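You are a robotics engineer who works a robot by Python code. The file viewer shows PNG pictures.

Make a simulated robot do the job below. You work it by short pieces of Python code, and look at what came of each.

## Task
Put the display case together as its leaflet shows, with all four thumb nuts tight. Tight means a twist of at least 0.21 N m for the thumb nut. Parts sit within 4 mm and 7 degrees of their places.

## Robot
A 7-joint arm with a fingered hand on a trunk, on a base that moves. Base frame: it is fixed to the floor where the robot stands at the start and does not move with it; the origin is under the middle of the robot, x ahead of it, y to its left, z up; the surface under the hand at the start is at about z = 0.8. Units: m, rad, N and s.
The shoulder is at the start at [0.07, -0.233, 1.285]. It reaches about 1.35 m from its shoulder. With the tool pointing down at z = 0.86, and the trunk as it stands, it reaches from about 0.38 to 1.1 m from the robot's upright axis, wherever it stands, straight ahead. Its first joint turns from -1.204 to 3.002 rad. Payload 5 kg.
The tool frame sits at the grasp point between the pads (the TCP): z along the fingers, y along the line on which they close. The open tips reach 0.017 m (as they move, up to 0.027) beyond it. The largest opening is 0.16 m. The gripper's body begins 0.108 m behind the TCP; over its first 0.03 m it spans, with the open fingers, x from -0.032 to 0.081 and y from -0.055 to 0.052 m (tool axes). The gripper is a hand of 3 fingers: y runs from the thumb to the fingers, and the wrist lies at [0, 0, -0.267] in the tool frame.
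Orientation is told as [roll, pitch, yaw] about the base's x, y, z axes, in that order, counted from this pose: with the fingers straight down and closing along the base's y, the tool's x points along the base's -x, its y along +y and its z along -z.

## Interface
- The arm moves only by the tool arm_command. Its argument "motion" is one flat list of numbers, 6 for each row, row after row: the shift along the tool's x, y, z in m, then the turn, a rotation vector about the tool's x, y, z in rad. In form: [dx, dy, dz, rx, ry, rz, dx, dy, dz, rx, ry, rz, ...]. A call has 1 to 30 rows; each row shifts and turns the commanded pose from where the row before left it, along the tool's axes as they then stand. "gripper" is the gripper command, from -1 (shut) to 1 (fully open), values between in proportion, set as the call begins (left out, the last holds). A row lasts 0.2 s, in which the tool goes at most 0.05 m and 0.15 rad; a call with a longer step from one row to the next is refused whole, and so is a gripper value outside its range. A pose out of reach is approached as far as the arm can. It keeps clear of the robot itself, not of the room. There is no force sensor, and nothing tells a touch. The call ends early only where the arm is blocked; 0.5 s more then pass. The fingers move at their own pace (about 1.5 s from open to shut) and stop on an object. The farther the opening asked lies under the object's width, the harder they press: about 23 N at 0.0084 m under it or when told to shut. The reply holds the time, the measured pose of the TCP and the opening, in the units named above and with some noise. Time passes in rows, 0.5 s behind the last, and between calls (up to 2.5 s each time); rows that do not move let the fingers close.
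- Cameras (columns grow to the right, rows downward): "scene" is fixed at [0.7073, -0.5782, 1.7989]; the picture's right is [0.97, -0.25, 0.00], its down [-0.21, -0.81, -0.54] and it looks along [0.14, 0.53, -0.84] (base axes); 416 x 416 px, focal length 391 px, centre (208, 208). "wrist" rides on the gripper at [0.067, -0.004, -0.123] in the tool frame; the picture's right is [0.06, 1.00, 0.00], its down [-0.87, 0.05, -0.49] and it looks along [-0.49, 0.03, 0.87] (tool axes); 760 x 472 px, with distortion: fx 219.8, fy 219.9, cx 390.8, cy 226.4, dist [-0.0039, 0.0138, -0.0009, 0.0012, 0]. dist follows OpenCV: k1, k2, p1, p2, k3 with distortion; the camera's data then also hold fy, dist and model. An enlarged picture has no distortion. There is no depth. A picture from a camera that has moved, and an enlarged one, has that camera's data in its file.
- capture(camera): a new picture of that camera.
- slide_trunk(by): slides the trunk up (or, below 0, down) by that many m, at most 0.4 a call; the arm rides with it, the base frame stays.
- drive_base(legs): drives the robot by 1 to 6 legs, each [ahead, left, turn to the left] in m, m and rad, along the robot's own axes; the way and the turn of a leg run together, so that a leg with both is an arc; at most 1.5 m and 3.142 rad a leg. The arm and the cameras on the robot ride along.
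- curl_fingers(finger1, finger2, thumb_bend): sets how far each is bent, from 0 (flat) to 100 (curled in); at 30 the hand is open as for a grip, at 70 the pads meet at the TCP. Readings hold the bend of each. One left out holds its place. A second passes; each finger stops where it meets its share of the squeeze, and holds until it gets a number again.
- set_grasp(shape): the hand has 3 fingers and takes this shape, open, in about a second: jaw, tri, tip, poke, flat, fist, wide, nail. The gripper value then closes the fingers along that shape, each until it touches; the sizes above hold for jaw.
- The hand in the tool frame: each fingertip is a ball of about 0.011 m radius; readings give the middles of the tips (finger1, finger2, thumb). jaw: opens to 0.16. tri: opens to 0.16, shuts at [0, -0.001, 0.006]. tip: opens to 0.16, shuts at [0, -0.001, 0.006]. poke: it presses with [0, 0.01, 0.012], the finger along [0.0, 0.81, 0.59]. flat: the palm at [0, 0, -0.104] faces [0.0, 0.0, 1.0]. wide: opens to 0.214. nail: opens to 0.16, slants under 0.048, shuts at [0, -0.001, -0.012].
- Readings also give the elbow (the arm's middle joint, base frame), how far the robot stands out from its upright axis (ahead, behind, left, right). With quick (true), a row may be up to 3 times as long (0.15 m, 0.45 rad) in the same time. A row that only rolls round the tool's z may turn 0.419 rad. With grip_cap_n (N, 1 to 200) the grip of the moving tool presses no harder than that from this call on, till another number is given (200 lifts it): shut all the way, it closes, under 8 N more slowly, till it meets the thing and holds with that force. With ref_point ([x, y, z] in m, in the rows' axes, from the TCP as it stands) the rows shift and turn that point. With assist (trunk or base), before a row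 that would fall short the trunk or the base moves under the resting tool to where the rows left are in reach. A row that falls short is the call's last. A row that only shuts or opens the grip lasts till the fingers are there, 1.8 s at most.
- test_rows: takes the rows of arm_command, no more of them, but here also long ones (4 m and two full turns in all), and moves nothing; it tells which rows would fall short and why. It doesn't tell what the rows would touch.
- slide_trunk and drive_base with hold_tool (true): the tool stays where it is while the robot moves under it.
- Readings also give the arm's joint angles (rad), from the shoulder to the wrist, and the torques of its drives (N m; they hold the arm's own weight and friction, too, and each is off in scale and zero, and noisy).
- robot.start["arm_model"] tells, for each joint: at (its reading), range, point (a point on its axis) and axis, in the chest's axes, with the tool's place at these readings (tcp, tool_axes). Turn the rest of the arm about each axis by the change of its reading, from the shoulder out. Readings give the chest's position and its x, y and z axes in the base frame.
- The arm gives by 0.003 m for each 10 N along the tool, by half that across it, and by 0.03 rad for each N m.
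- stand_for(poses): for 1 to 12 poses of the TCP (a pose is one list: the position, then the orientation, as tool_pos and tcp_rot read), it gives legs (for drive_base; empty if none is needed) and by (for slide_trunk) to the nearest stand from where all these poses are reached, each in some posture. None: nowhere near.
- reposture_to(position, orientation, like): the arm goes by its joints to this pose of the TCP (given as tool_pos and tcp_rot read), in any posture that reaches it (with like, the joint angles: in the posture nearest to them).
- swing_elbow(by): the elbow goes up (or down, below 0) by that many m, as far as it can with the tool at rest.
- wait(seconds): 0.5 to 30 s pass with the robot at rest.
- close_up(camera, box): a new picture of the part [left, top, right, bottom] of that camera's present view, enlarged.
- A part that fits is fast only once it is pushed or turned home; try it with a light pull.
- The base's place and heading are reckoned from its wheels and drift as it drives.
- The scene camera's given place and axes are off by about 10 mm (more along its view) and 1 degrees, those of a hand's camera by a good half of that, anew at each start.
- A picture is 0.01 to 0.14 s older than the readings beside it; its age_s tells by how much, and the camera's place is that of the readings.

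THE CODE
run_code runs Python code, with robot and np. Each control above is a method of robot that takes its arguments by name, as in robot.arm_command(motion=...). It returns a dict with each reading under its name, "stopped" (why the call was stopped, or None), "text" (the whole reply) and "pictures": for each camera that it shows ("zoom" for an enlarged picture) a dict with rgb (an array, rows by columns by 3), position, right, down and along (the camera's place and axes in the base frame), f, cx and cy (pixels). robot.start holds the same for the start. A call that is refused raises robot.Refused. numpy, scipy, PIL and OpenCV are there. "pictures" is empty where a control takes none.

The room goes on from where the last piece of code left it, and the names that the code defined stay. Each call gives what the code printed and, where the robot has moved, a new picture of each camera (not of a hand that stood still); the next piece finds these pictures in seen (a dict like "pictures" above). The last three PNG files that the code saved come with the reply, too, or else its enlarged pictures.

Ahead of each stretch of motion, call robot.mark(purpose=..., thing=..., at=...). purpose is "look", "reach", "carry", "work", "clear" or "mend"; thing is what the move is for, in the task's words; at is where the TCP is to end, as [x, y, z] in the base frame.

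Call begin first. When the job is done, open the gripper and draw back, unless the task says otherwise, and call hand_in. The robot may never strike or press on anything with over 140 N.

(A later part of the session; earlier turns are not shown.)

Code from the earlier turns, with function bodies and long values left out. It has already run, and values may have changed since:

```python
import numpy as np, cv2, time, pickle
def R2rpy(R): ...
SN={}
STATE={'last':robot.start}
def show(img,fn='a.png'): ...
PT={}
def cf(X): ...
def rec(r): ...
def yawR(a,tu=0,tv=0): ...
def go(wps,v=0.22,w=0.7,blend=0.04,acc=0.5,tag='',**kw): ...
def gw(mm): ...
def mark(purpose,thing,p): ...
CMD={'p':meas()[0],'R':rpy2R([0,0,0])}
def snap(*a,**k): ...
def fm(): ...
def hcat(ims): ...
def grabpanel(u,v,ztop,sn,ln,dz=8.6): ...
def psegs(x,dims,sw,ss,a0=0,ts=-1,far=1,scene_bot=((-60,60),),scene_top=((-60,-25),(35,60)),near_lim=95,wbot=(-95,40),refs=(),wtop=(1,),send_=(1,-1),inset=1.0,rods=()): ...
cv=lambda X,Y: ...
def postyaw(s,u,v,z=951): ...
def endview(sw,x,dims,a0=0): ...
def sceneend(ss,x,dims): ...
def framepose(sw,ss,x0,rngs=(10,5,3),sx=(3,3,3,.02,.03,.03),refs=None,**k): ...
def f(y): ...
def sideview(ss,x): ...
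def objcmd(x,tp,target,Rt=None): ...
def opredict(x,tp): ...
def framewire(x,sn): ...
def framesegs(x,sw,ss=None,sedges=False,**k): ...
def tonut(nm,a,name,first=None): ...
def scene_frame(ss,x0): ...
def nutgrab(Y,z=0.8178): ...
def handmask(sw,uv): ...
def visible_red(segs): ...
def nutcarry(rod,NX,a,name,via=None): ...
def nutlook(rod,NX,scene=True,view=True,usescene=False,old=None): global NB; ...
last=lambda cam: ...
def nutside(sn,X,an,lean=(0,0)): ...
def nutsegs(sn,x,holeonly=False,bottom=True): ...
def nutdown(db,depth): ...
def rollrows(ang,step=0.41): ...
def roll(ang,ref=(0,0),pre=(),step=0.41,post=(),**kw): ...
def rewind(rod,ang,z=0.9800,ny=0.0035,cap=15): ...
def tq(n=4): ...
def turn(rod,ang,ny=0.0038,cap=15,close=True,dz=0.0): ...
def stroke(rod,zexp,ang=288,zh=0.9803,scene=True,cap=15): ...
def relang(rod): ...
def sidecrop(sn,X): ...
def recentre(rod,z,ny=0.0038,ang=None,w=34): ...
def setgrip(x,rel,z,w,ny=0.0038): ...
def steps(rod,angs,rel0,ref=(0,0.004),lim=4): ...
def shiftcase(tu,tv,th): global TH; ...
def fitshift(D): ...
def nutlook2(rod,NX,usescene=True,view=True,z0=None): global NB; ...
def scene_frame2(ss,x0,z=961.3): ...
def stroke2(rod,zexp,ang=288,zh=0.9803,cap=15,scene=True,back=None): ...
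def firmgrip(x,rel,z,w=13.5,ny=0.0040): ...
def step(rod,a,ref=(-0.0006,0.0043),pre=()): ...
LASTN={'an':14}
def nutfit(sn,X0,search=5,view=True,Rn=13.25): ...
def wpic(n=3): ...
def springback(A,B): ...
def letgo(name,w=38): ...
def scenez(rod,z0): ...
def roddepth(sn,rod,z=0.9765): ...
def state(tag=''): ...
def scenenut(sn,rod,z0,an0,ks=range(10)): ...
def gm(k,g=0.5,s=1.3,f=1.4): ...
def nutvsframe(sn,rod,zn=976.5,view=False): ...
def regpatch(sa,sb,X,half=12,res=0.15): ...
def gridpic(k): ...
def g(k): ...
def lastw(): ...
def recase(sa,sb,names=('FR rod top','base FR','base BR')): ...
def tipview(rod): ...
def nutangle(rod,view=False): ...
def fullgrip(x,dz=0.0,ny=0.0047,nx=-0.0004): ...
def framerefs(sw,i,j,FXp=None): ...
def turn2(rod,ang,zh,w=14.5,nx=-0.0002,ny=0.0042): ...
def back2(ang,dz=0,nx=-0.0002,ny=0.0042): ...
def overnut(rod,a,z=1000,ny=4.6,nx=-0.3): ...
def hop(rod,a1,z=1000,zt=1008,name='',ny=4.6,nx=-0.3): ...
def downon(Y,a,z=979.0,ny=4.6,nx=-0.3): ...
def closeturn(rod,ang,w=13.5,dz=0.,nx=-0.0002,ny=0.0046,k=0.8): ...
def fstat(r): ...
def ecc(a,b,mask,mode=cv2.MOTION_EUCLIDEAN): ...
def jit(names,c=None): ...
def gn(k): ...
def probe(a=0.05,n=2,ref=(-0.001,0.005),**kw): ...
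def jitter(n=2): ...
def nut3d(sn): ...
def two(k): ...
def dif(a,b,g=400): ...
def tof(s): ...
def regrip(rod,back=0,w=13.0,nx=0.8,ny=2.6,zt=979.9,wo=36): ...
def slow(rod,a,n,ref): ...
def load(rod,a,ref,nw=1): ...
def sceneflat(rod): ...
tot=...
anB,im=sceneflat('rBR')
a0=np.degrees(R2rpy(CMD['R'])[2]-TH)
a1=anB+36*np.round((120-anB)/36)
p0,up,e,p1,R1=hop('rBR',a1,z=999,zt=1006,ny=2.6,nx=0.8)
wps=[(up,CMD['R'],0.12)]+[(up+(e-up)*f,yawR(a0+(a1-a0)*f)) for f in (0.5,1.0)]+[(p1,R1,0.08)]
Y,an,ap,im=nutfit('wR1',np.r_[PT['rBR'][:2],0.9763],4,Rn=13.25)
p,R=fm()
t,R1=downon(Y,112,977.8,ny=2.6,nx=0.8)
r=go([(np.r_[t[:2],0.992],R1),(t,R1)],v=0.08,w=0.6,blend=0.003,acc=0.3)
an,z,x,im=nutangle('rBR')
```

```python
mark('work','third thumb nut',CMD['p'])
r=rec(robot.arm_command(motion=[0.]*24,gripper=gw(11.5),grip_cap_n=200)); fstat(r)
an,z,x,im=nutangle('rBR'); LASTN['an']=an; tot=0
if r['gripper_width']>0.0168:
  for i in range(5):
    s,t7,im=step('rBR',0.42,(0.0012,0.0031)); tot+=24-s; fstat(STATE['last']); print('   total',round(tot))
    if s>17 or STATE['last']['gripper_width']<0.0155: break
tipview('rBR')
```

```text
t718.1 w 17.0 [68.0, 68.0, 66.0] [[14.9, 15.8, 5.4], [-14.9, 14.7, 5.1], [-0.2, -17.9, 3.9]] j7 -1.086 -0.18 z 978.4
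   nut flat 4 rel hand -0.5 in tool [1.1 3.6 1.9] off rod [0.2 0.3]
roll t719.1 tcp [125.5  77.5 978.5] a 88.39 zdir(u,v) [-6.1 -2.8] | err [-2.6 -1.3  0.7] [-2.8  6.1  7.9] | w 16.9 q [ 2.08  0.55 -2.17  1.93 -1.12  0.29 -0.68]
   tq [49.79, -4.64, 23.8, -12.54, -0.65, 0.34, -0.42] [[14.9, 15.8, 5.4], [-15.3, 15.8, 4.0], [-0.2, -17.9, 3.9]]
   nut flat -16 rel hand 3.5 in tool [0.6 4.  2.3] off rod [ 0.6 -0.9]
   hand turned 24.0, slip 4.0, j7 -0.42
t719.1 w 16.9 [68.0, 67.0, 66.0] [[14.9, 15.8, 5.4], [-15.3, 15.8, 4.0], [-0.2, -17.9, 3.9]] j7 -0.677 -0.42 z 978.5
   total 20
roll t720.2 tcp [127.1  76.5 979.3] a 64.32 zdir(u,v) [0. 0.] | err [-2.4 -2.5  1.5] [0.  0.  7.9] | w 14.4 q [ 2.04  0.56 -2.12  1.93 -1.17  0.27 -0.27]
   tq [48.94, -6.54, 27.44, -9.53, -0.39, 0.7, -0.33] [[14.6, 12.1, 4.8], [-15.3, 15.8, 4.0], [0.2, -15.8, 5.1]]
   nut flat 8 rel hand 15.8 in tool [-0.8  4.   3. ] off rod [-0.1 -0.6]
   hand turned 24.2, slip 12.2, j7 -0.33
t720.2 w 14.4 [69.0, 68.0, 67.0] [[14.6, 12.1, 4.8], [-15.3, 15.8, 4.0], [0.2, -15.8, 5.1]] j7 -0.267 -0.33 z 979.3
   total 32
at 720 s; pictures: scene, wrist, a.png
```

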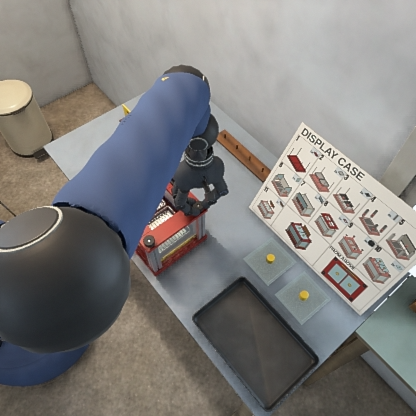

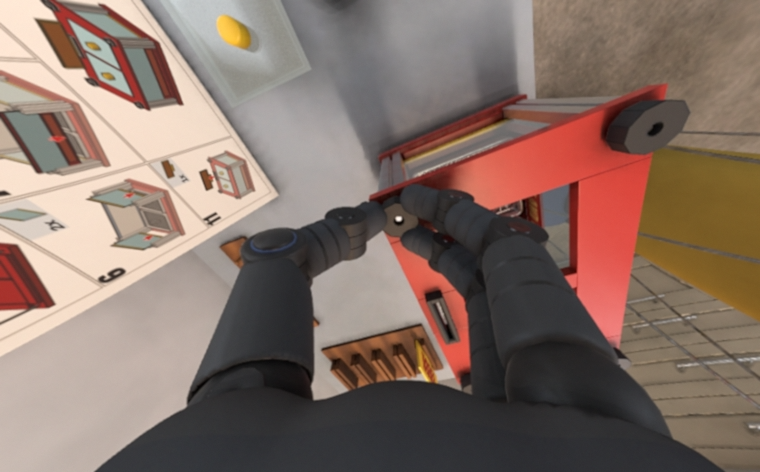

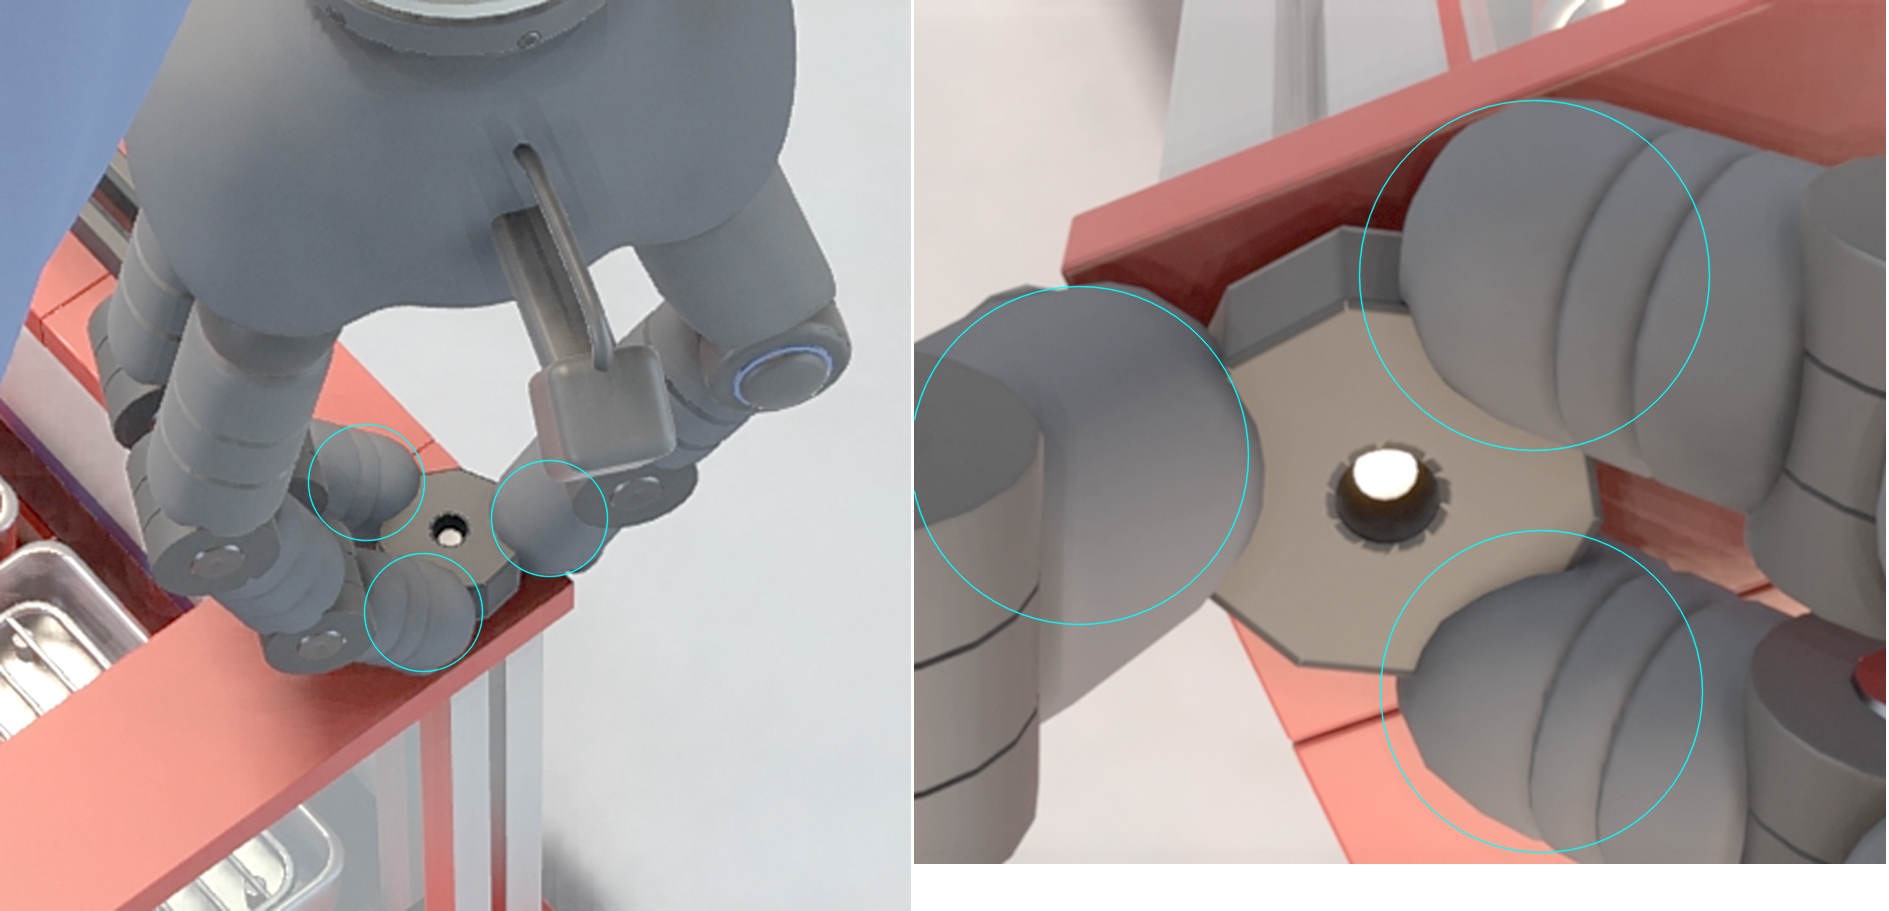

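```python
r=rec(robot.arm_command(motion=[0.]*6,gripper=gw(34),grip_cap_n=200))
x=regrip('rBR',back=36,nx=0.8,ny=2.2,zt=980.0); fstat(STATE['last'])
```

```text
nut flat 8 rel hand 15.8 in tool [0.4 3.4 3.1] off rod [-0.4  0.4]
roll t722.7 tcp [123.1  76.4 980. ] a 115.95 zdir(u,v) [ 3.5 -5. ] | err [-3.6 -1.   1.6] [-5.  -3.5  5.3] | w 34.0 q [ 2.11  0.52 -2.21  1.94 -1.09  0.3  -1.14]
   tq [48.38, -4.73, 23.39, -10.46, -0.31, -0.12, -0.21] [[15.4, 28.5, 6.3], [-15.3, 27.1, 5.6], [-0.3, -28.4, 5.1]]
   nut flat 8 rel hand -0.0 in tool [1.7 3.1 3.5] off rod [ 0.5 -0.7]
t722.7 w 34.0 [61.0, 62.0, 61.0] [[15.4, 28.5, 6.3], [-15.3, 27.1, 5.6], [-0.3, -28.4, 5.1]] j7 -1.141 -0.21 z 980.0
at 723 s; pictures: scene, wrist, 2775_zoom.png, 2779_zoom.png, 2780_zoom.png
```

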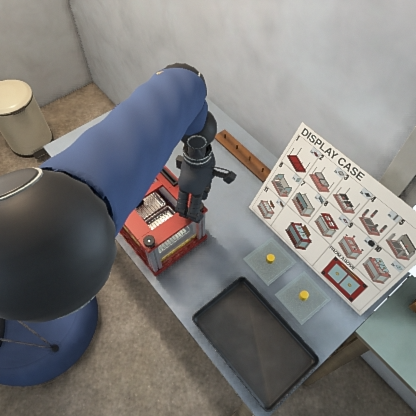

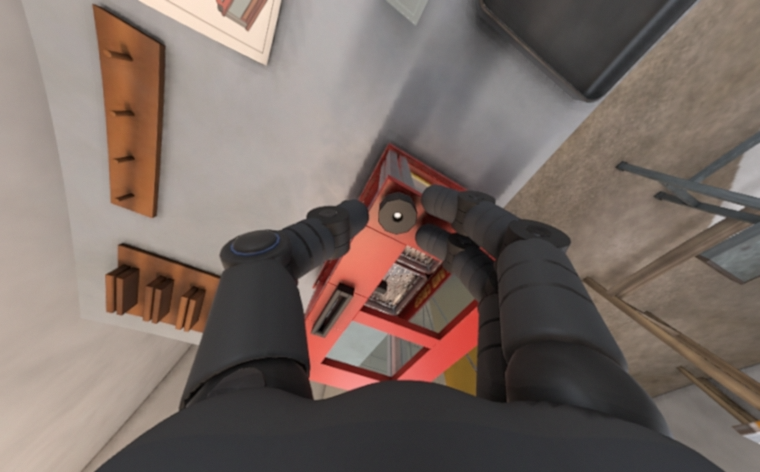

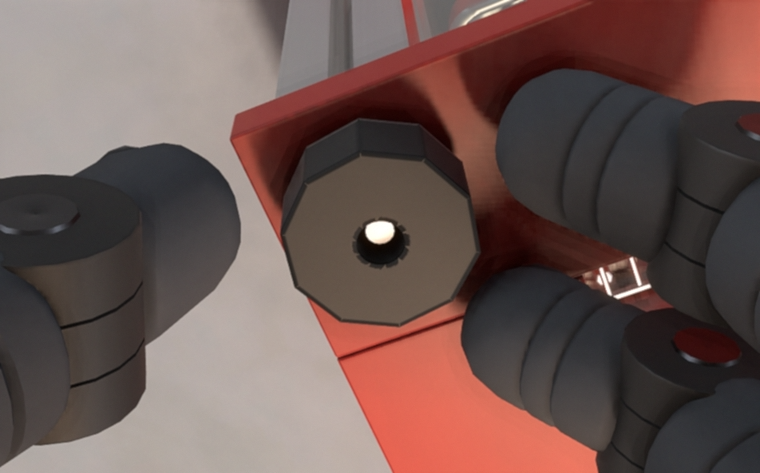

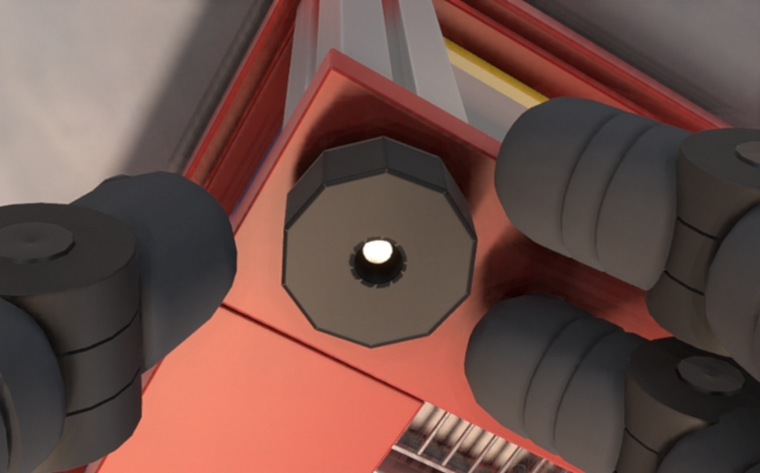

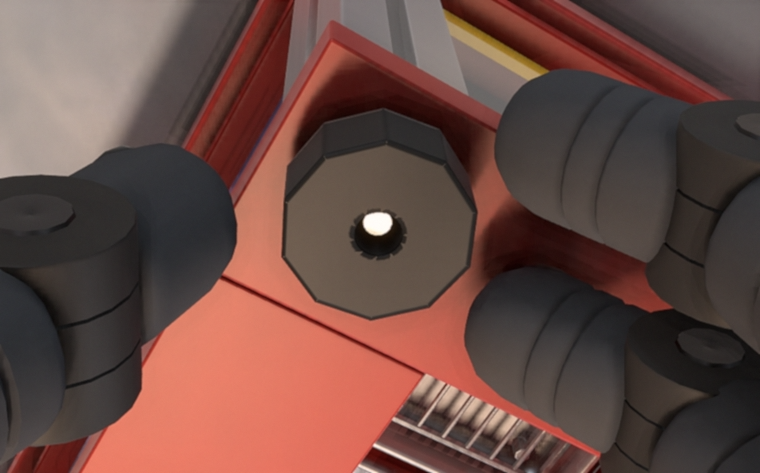

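```python
mark('work','third thumb nut',CMD['p'])
r=roll(0,(0,0),pre=[(0.0012,0.0011,0,0,0,0)]+[(0,)*6]*4,gripper=gw(13.5),grip_cap_n=200); fstat(r)
an,z,x,im=nutangle('rBR'); LASTN['an']=an
```

```text
roll t724.3 tcp [124.9  77.2 979.8] a 115.83 zdir(u,v) [ 4.  -3.6] | err [-3.4  0.3  1.4] [-3.6 -4.   3.3] | w 19.8 q [ 2.1   0.53 -2.21  1.94 -1.09  0.3  -1.14]
   tq [50.01, -5.91, 22.98, -11.03, -1.37, 0.58, -0.36] [[15.2, 16.6, 5.2], [-16.0, 17.9, 5.5], [-0.5, -21.2, 3.3]]
t724.3 w 19.8 [67.0, 67.0, 65.0] [[15.2, 16.6, 5.2], [-16.0, 17.9, 5.5], [-0.5, -21.2, 3.3]] j7 -1.14 -0.36 z 979.8
   nut flat 7 rel hand -0.8 in tool [0.  2.6 3.4] off rod [ 0.7 -0.3]
at 724 s; pictures: scene, wrist, 2784_zoom.png, 2785_zoom.png
```

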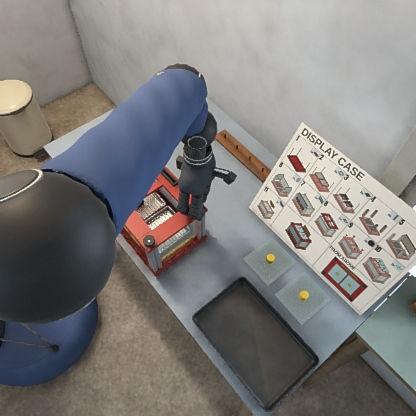

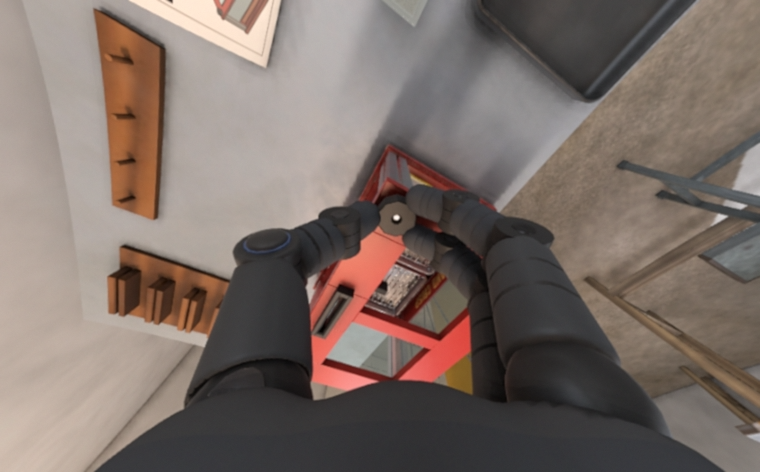

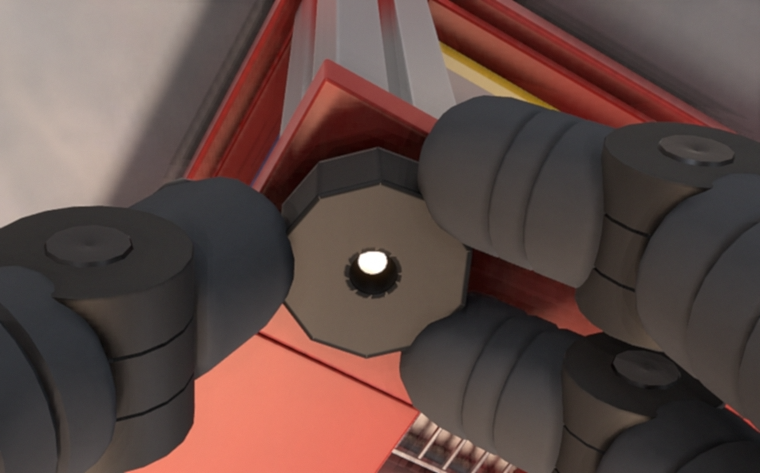

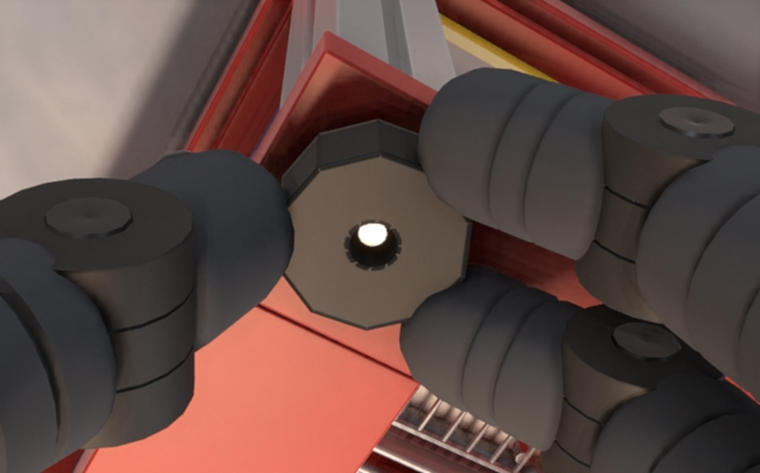

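```python
r=roll(0,(0,0),pre=[(-0.0006,0,0,0,0,0),(0,)*6],gripper=gw(10.4),grip_cap_n=200); fstat(r)
an,z,x,im=nutangle('rBR'); LASTN['an']=an; tot=0
if r['gripper_width']>0.0168:
  for i in range(5):
    s,t7,im=step('rBR',0.42,(0.0012,0.0026)); tot+=24-s; fstat(STATE['last']); print('   total',round(tot))
    if s>17 or STATE['last']['gripper_width']<0.0155: break
tipview('rBR')
```

```text
roll t725.1 tcp [124.9  77.1 979.7] a 115.83 zdir(u,v) [ 3.1 -1.8] | err [-2.8  0.5  1.3] [-1.8 -3.1  3.3] | w 19.4 q [ 2.1   0.53 -2.21  1.94 -1.09  0.3  -1.14]
   tq [47.62, -4.14, 20.34, -9.89, -1.19, 0.74, -0.26] [[15.2, 16.6, 5.2], [-16.0, 17.9, 5.5], [-0.5, -21.2, 3.3]]
t725.1 w 19.4 [67.0, 67.0, 65.0] [[15.2, 16.6, 5.2], [-16.0, 17.9, 5.5], [-0.5, -21.2, 3.3]] j7 -1.14 -0.26 z 979.7
   nut flat 8 rel hand 0.2 in tool [0.1 2.5 3.3] off rod [ 0.7 -0.3]
roll t726.1 tcp [126.3  76.7 978.9] a 92.40 zdir(u,v) [-0.9 -3. ] | err [-2.4 -0.7  0.5] [-3.   0.9 14.3] | w 19.1 q [ 2.08  0.55 -2.17  1.93 -1.13  0.29 -0.74]
   tq [48.87, -5.26, 26.83, -10.37, -0.06, 0.92, -0.38] [[15.1, 15.0, 4.7], [-16.0, 17.9, 5.5], [-0.5, -21.2, 3.3]]
   nut flat -5 rel hand 10.7 in tool [-0.9  2.   2.8] off rod [0.4 0.1]
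   hand turned 23.4, slip 10.4, j7 -0.38
t726.1 w 19.1 [68.0, 67.0, 65.0] [[15.1, 15.0, 4.7], [-16.0, 17.9, 5.5], [-0.5, -21.2, 3.3]] j7 -0.744 -0.38 z 978.9
   total 14
roll t727.0 tcp [126.3  76.5 980.5] a 68.10 zdir(u,v) [0.4 0.9] | err [-3.5 -1.1  2.1] [ 0.9 -0.4 10.3] | w 19.1 q [ 2.06  0.56 -2.14  1.93 -1.16  0.27 -0.33]
   tq [48.76, -6.47, 26.72, -11.61, -0.02, 0.71, -0.13] [[15.1, 15.0, 4.7], [-14.4, 18.1, 5.0], [-0.5, -20.2, 4.4]]
   nut flat 13 rel hand 16.9 in tool [-2.1  2.2  3.7] off rod [-0.8  0.1]
   hand turned 24.2, slip 6.2, j7 -0.13
t727.0 w 19.1 [68.0, 67.0, 65.0] [[15.1, 15.0, 4.7], [-14.4, 18.1, 5.0], [-0.5, -20.2, 4.4]] j7 -0.328 -0.13 z 980.5
   total 31
roll t727.9 tcp [128.8  75.7 980.2] a 44.10 zdir(u,v) [-5.7 -2.7] | err [-2.2 -1.8  1.8] [-2.7  5.7 11.3] | w 18.7 q [ 2.03  0.58 -2.1   1.92 -1.19  0.27  0.08]
   tq [50.99, -7.49, 27.01, -14.68, 0.18, -1.07, -0.07] [[15.1, 15.0, 4.7], [-14.8, 19.7, 6.0], [-0.5, -20.2, 4.4]]
   nut flat -7 rel hand -15.0 in tool [-2.4  3.4  3.9] off rod [-0.4  0.3]
   hand turned 24.0, slip 4.0, j7 -0.07
t727.9 w 18.7 [68.0, 66.0, 65.0] [[15.1, 15.0, 4.7], [-14.8, 19.7, 6.0], [-0.5, -20.2, 4.4]] j7 0.075 -0.07 z 980.2
   total 51
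roll t728.8 tcp [129.   74.3 980.1] a 20.15 zdir(u,v) [-0.9 -0.3] | err [-3.  -2.5  1.7] [-0.3  0.9 13.3] | w 18.6 q [ 2.01  0.59 -2.07  1.93 -1.22  0.25  0.49]
   tq [51.69, -5.95, 27.7, -14.81, 0.11, -1.87, -0.09] [[15.1, 15.0, 4.7], [-15.5, 19.5, 5.6], [0.5, -19.1, 4.1]]
   nut flat 11 rel hand -9.1 in tool [-2.3  3.8  4.3] off rod [-0.3  0.2]
   hand turned 24.0, slip 6.0, j7 -0.09
t728.8 w 18.6 [68.0, 66.0, 65.0] [[15.1, 15.0, 4.7], [-15.5, 19.5, 5.6], [0.5, -19.1, 4.1]] j7 0.489 -0.09 z 980.1
   total 69
roll t729.9 tcp [129.4  71.1 978.1] a -4.55 zdir(u,v) [-2.3 -3.8] | err [-3.2 -4.7 -0.3] [-3.8  2.3  2.3] | w 15.5 q [ 1.98  0.6  -2.04  1.92 -1.25  0.24  0.91]
   tq [51.34, -6.23, 29.66, -15.99, 1.05, -2.55, -0.19] [[14.7, 12.0, 3.9], [-14.6, 17.9, 4.7], [-0.3, -15.0, 2.2]]
   nut flat 8 rel hand 12.6 in tool [-2.2  5.2  2.8] off rod [-0.1 -0.4]
   hand turned 24.6, slip 21.6, j7 -0.19
t729.9 w 15.5 [70.0, 66.0, 67.0] [[14.7, 12.0, 3.9], [-14.6, 17.9, 4.7], [-0.3, -15.0, 2.2]] j7 0.913 -0.19 z 978.1
   total 72
at 730 s; pictures: scene, wrist, a.png
```

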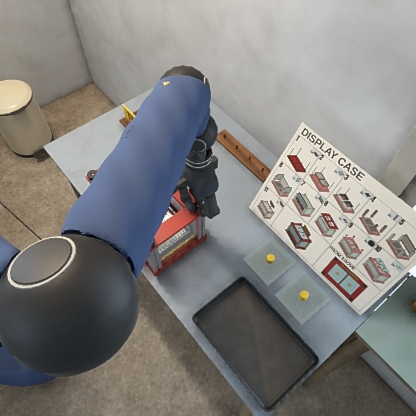

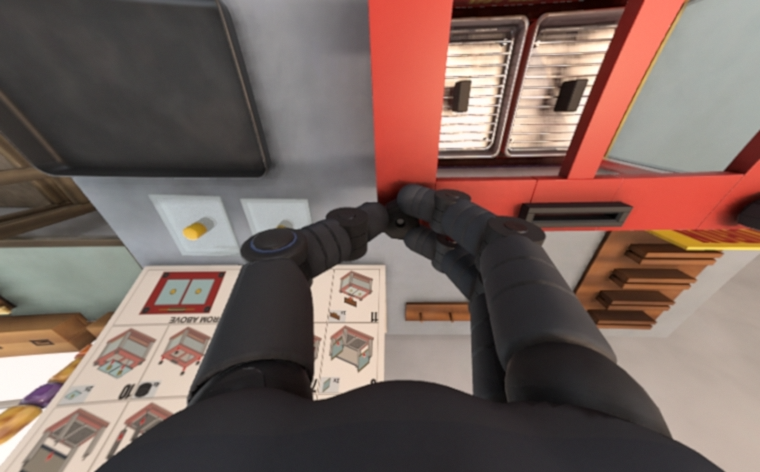

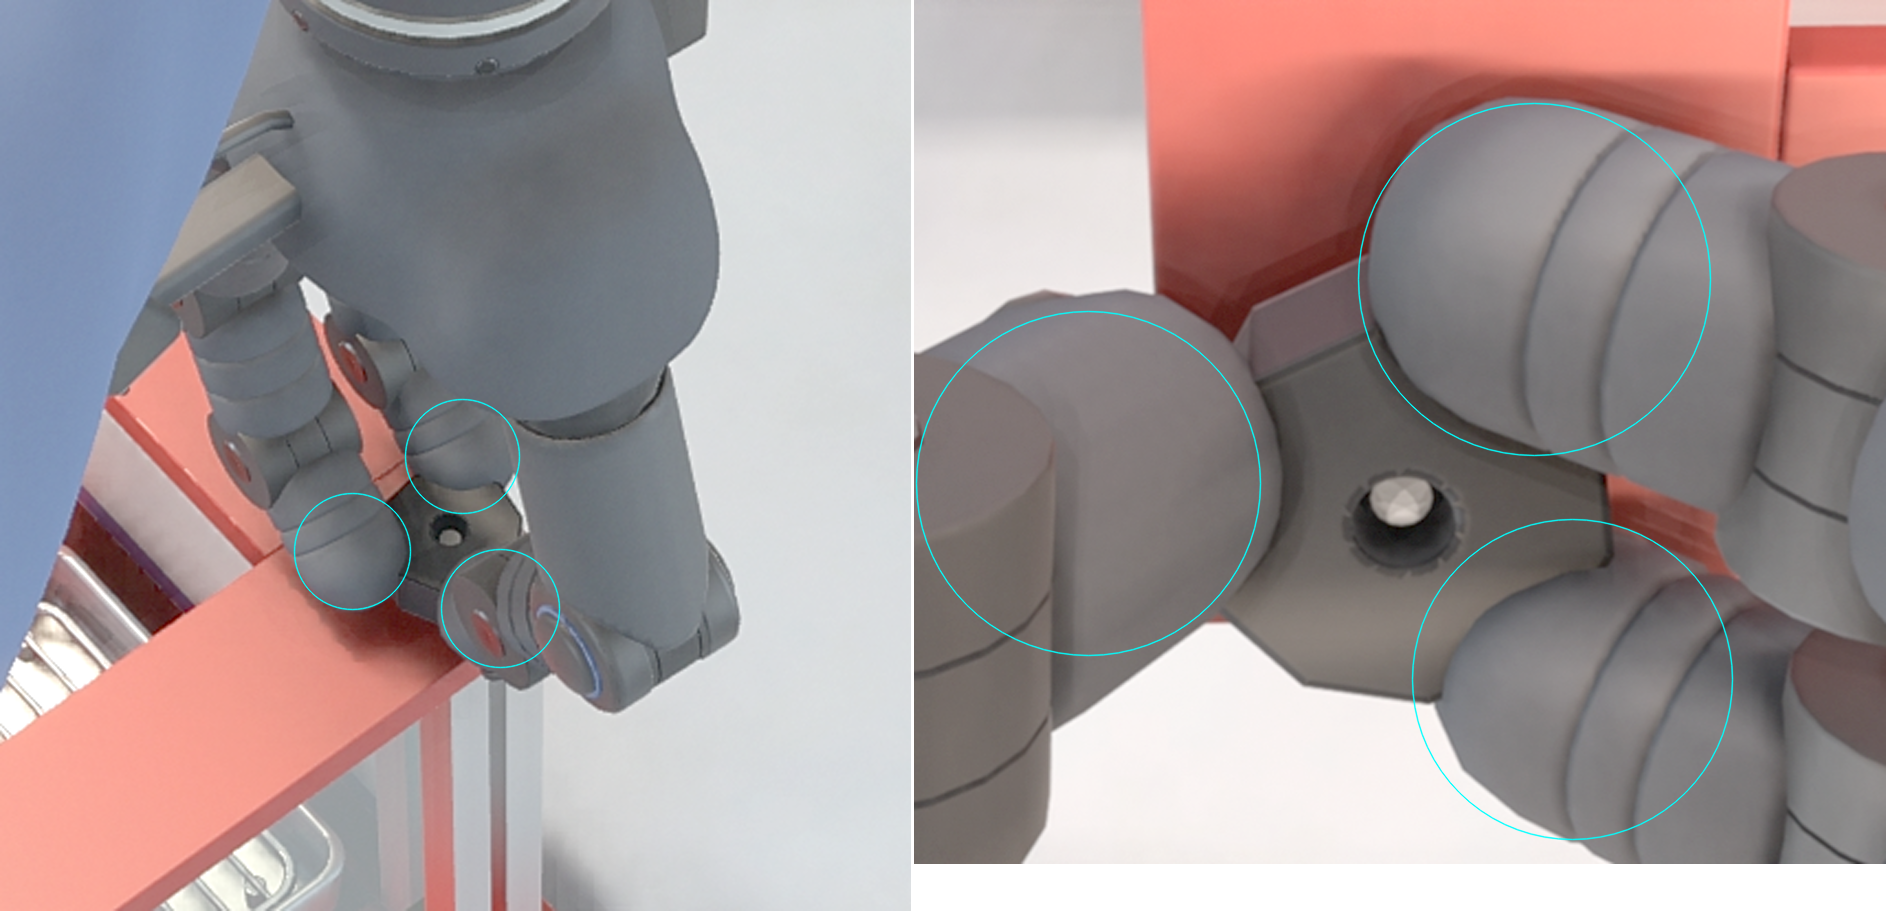

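```python
r=rec(robot.arm_command(motion=[0.]*6,gripper=gw(34),grip_cap_n=200))
x=regrip('rBR',back=36,nx=0.6,ny=2.0,zt=980.0); fstat(STATE['last'])
```

```text
nut flat 8 rel hand 12.6 in tool [0.1 4.8 3.3] off rod [-0.7  0.5]
roll t733.0 tcp [125.3  77.7 979.1] a 44.15 zdir(u,v) [-3.6 -2.1] | err [-3.5 -0.2  0.3] [-2.1  3.6  3.3] | w 35.5 q [ 2.03  0.57 -2.1   1.93 -1.19  0.26  0.08]
   tq [49.72, -5.42, 25.91, -12.24, -0.28, -0.31, -0.24] [[15.3, 27.2, 6.1], [-14.3, 28.0, 5.7], [0.6, -28.3, 4.9]]
   nut flat 7 rel hand -1.1 in tool [0.6 2.2 3.3] off rod [-0.2  0.8]
t733.0 w 35.5 [62.0, 61.0, 61.0] [[15.3, 27.2, 6.1], [-14.3, 28.0, 5.7], [0.6, -28.3, 4.9]] j7 0.08 -0.24 z 979.1
at 733 s; pictures: scene, wrist, 2829_zoom.png, 2833_zoom.png, 2834_zoom.png
```

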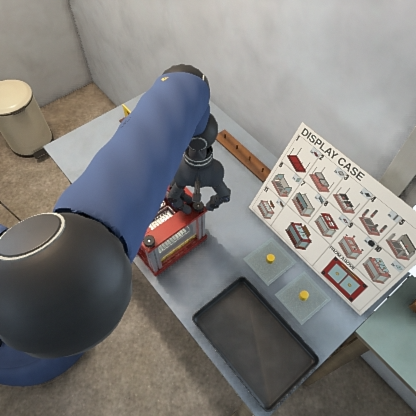

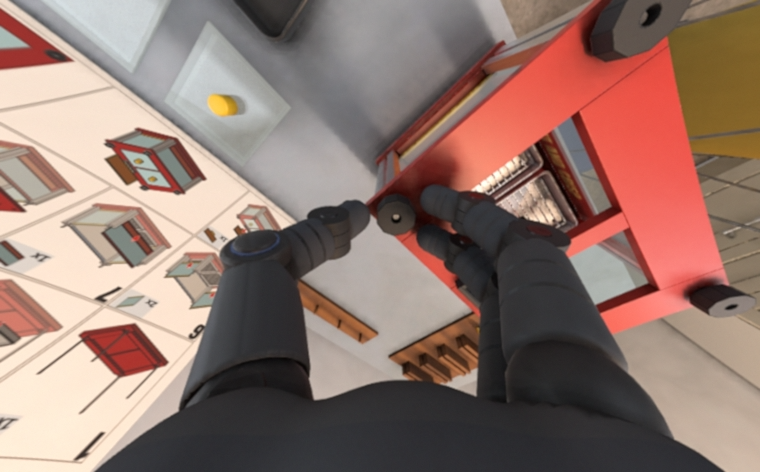

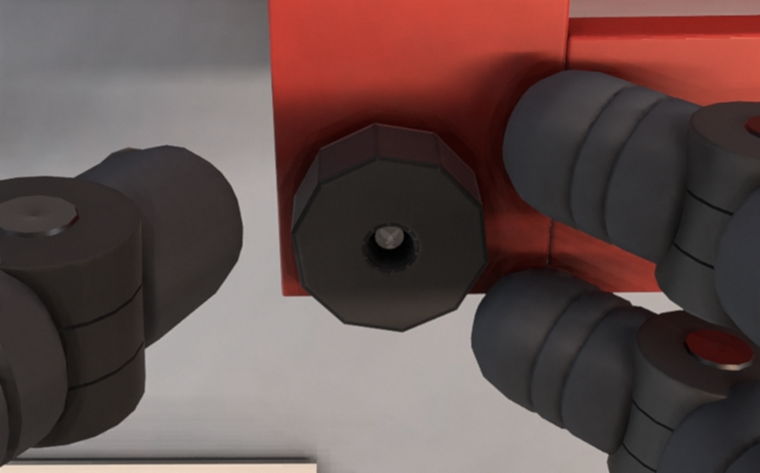

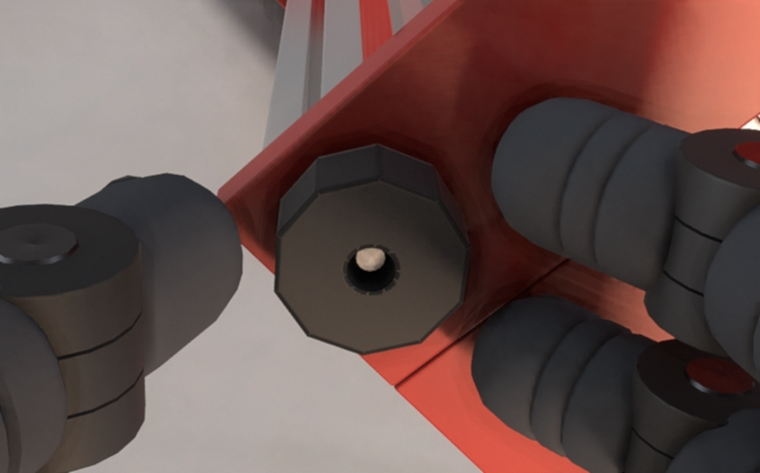

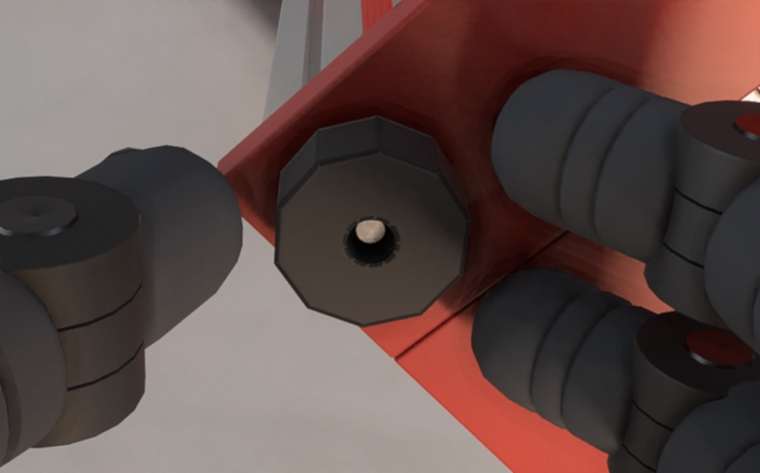

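```python
mark('work','third thumb nut',CMD['p'])
r=roll(0,(0,0),pre=[(0,0,-0.0005,0,0,0)]+[(0,)*6]*3,gripper=gw(13.5),grip_cap_n=200); fstat(r)
r=roll(0,(0,0),pre=[(-0.0008,0,0,0,0,0),(0,)*6],gripper=gw(10.0),grip_cap_n=200); fstat(r)
an,z,x,im=nutangle('rBR'); LASTN['an']=an
if r['gripper_width']>0.0175:
    r=slow('rBR',0.2,2,(0.0012,0.0026)); m=tq(2); fstat(STATE['last'])
```

```text
roll t735.0 tcp [125.9  77.7 980.7] a 44.04 zdir(u,v) [-2.1 -0.7] | err [-2.9 -0.2  1.4] [-0.7  2.1  1.3] | w 19.1 q [ 2.03  0.57 -2.1   1.93 -1.19  0.26  0.08]
   tq [48.68, -6.44, 26.85, -8.94, -0.12, 0.7, -0.43] [[15.3, 17.6, 5.8], [-15.5, 16.8, 5.1], [-1.0, -21.5, 4.5]]
t735.0 w 19.1 [66.0, 67.0, 65.0] [[15.3, 17.6, 5.8], [-15.5, 16.8, 5.1], [-1.0, -21.5, 4.5]] j7 0.084 -0.43 z 980.7
roll t735.8 tcp [126.   77.8 980.6] a 44.04 zdir(u,v) [-3.6 -2.1] | err [-2.3 -0.7  1.3] [-2.1  3.6  1.3] | w 18.8 q [ 2.03  0.57 -2.1   1.93 -1.19  0.26  0.08]
   tq [48.59, -7.42, 26.36, -9.67, -0.18, 0.85, -0.49] [[15.3, 17.6, 5.8], [-15.5, 16.8, 5.1], [-1.0, -21.5, 4.5]]
t735.8 w 18.8 [67.0, 67.0, 65.0] [[15.3, 17.6, 5.8], [-15.5, 16.8, 5.1], [-1.0, -21.5, 4.5]] j7 0.082 -0.49 z 980.6
   nut flat 6 rel hand -2.0 in tool [0.3 2.5 4.9] off rod [-0.7  0.5]
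roll t736.6 tcp [125.9  76.  978.6] a 32.98 zdir(u,v) [1.1 1.9] | err [-2.9 -2.3 -0.7] [ 1.9 -1.1  8.3] | w 18.5 q [ 2.02  0.58 -2.08  1.93 -1.21  0.25  0.27]
   tq [49.96, -8.31, 29.09, -13.42, 1.06, -0.46, -0.11] [[14.7, 17.3, 6.1], [-15.5, 16.8, 5.1], [-0.2, -19.6, 3.9]]
   nut flat 7 rel hand 10.0 in tool [0.9 2.4 3.2] off rod [-0.1 -1.3]
   hand 11.0 nut -1.0 dq [-16.   8.  22.   0. -19. -13. 190.]
t736.6 w 18.5 [67.0, 67.0, 65.0] [[14.7, 17.3, 6.1], [-15.5, 16.8, 5.1], [-0.2, -19.6, 3.9]] j7 0.272 -0.11 z 978.6
   j7 torque [-0.3, -0.2] mean -0.25
t737.6 w 18.5 [67.0, 67.0, 65.0] [[14.7, 17.3, 6.1], [-15.5, 16.8, 5.1], [-0.2, -19.6, 3.9]] j7 0.271 -0.2 z 978.5
at 738 s; pictures: scene, wrist, 2840_zoom.png, 2844_zoom.png, 2845_zoom.png
```

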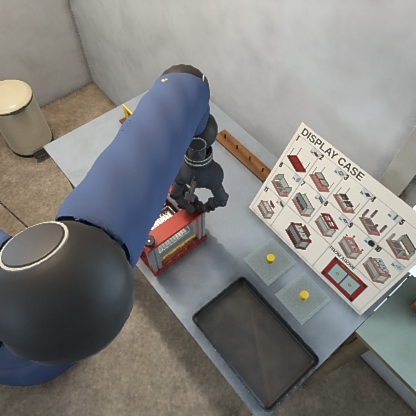

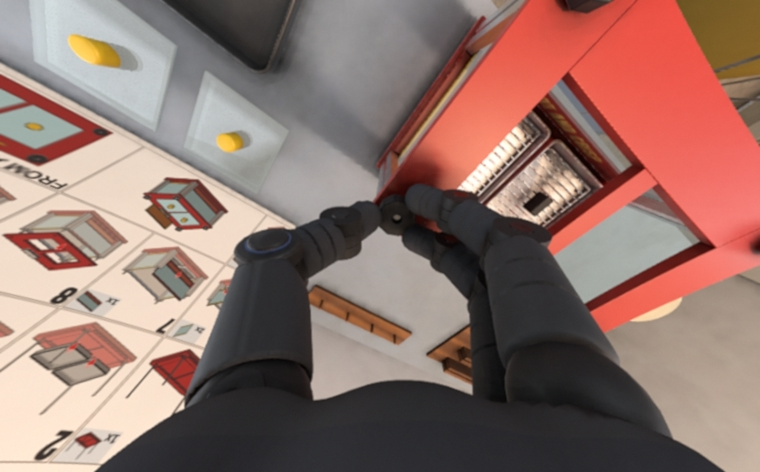

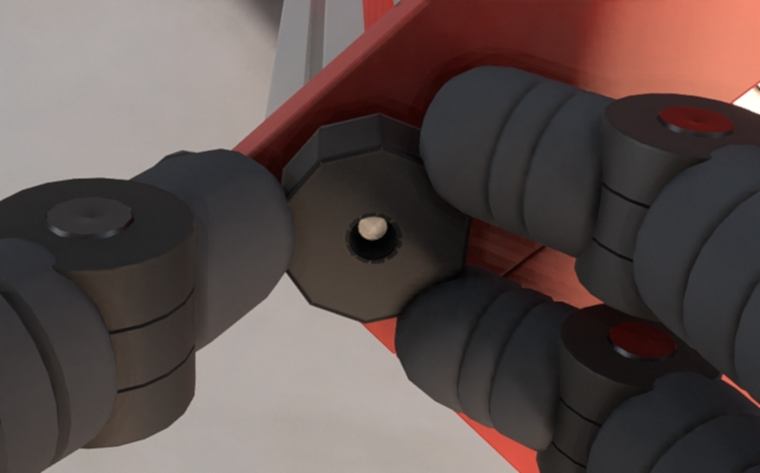

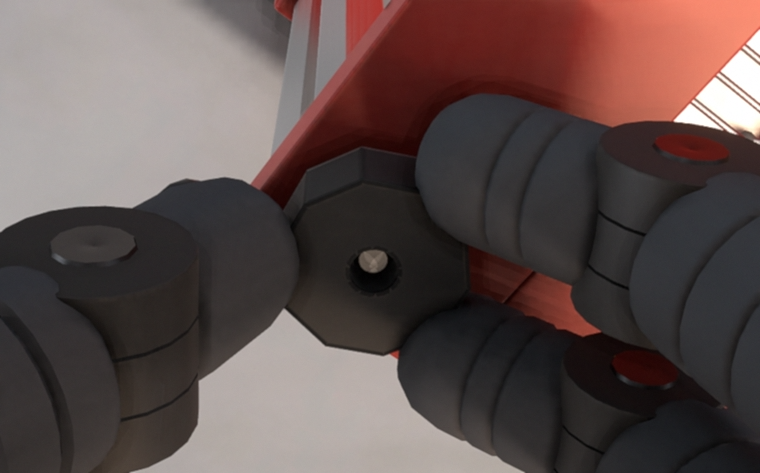

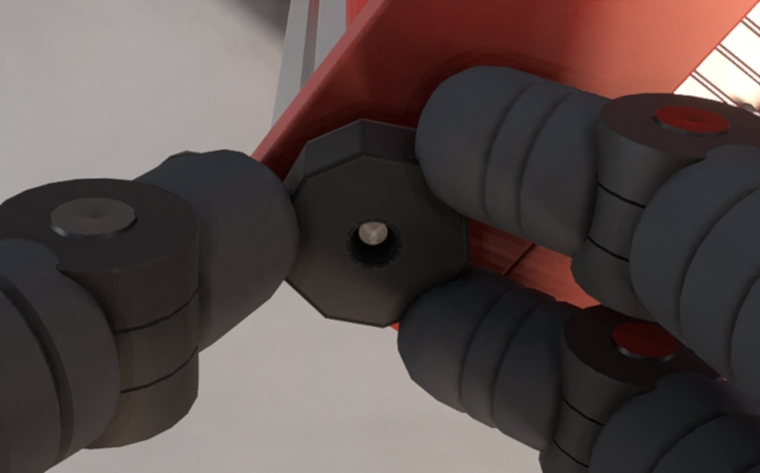

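```python
r=slow('rBR',0.3,2,(0.0012,0.0026)); m=tq(2); fstat(STATE['last'])
```

```text
roll t738.3 tcp [128.1  75.4 979.9] a 16.37 zdir(u,v) [-2.3 -2.8] | err [-1.4 -2.3  0.6] [-2.7  2.3 18.3] | w 18.2 q [ 2.    0.59 -2.06  1.92 -1.23  0.25  0.56]
   tq [49.78, -8.08, 28.3, -11.98, 1.11, -0.71, 0.14] [[15.0, 14.3, 6.4], [-15.5, 19.1, 4.3], [-0.2, -19.6, 3.9]]
   nut flat 6 rel hand -10.4 in tool [-1.1  2.9  4.3] off rod [-0.1  0.5]
   hand 16.7 nut 1.0 dq [-14.   7.  20.  -2. -19.  -2. 284.]
t738.3 w 18.2 [68.0, 66.0, 65.0] [[15.0, 14.3, 6.4], [-15.5, 19.1, 4.3], [-0.2, -19.6, 3.9]] j7 0.555 0.14 z 979.9
   j7 torque [0.21, 0.1] mean 0.15
t739.3 w 18.5 [68.0, 66.0, 65.0] [[14.6, 15.2, 5.4], [-15.5, 19.1, 4.3], [-0.2, -19.6, 3.9]] j7 0.553 0.1 z 979.8
at 739 s; pictures: scene, wrist, 2853_zoom.png, 2854_zoom.png
```

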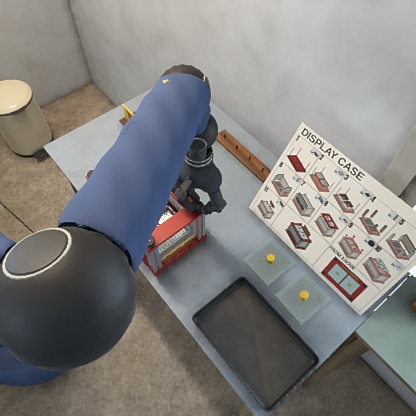

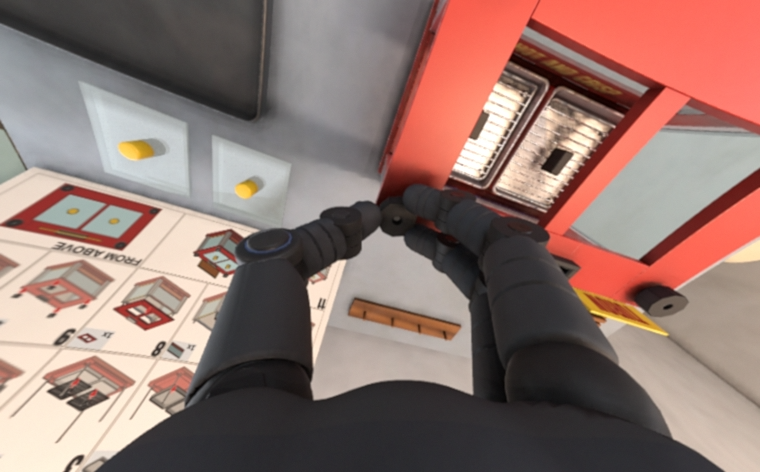

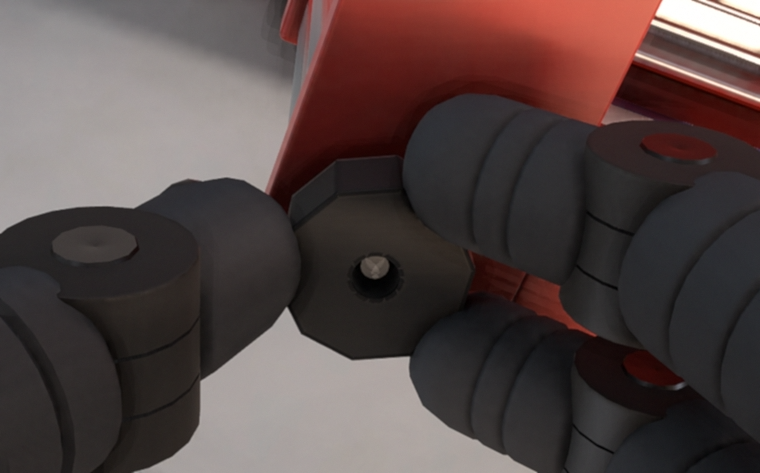

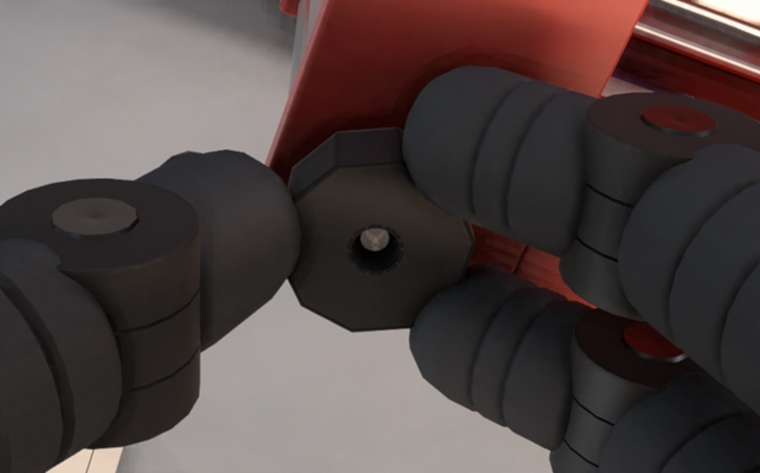

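```python
q0=STATE['last']['joint angles']
A,B=letgo('third thumb nut',40); q1=STATE['last']['joint angles']; print(np.round((np.array(q1)-q0)*1e3))
an,z,x,im=nutangle('rBR')
snap('wL0','wrist',(70,70,300,240),S=5); snap('sL0','scene',(236,230,342,330))
show(hcat([SN['wL0']['img'],SN['sL0']['img']]))
```

```text
open t740.5 tcp [126.4  76.5 981.4] a 15.79 zdir(u,v) [-3.6 -2.1] | err [-3.  -1.2  2.1] [-2.   3.6  8.3] | w 42.4 q [ 2.    0.58 -2.06  1.92 -1.23  0.25  0.56]
   j7 0.1 -> -0.3
   hand turned (mrad, u v z) [ 3.5  2.6 -7.3] shift [-0.6  0.6  0.1] n 281 med res 0.47 => twist 0.24 N m
[ 0. -1.  1. -2.  0.  0. 11.]
   nut flat 7 rel hand -8.8 in tool [1.2 2.5 5. ] off rod [-0.4 -0.2]
at 741 s; pictures: scene, wrist, a.png
```

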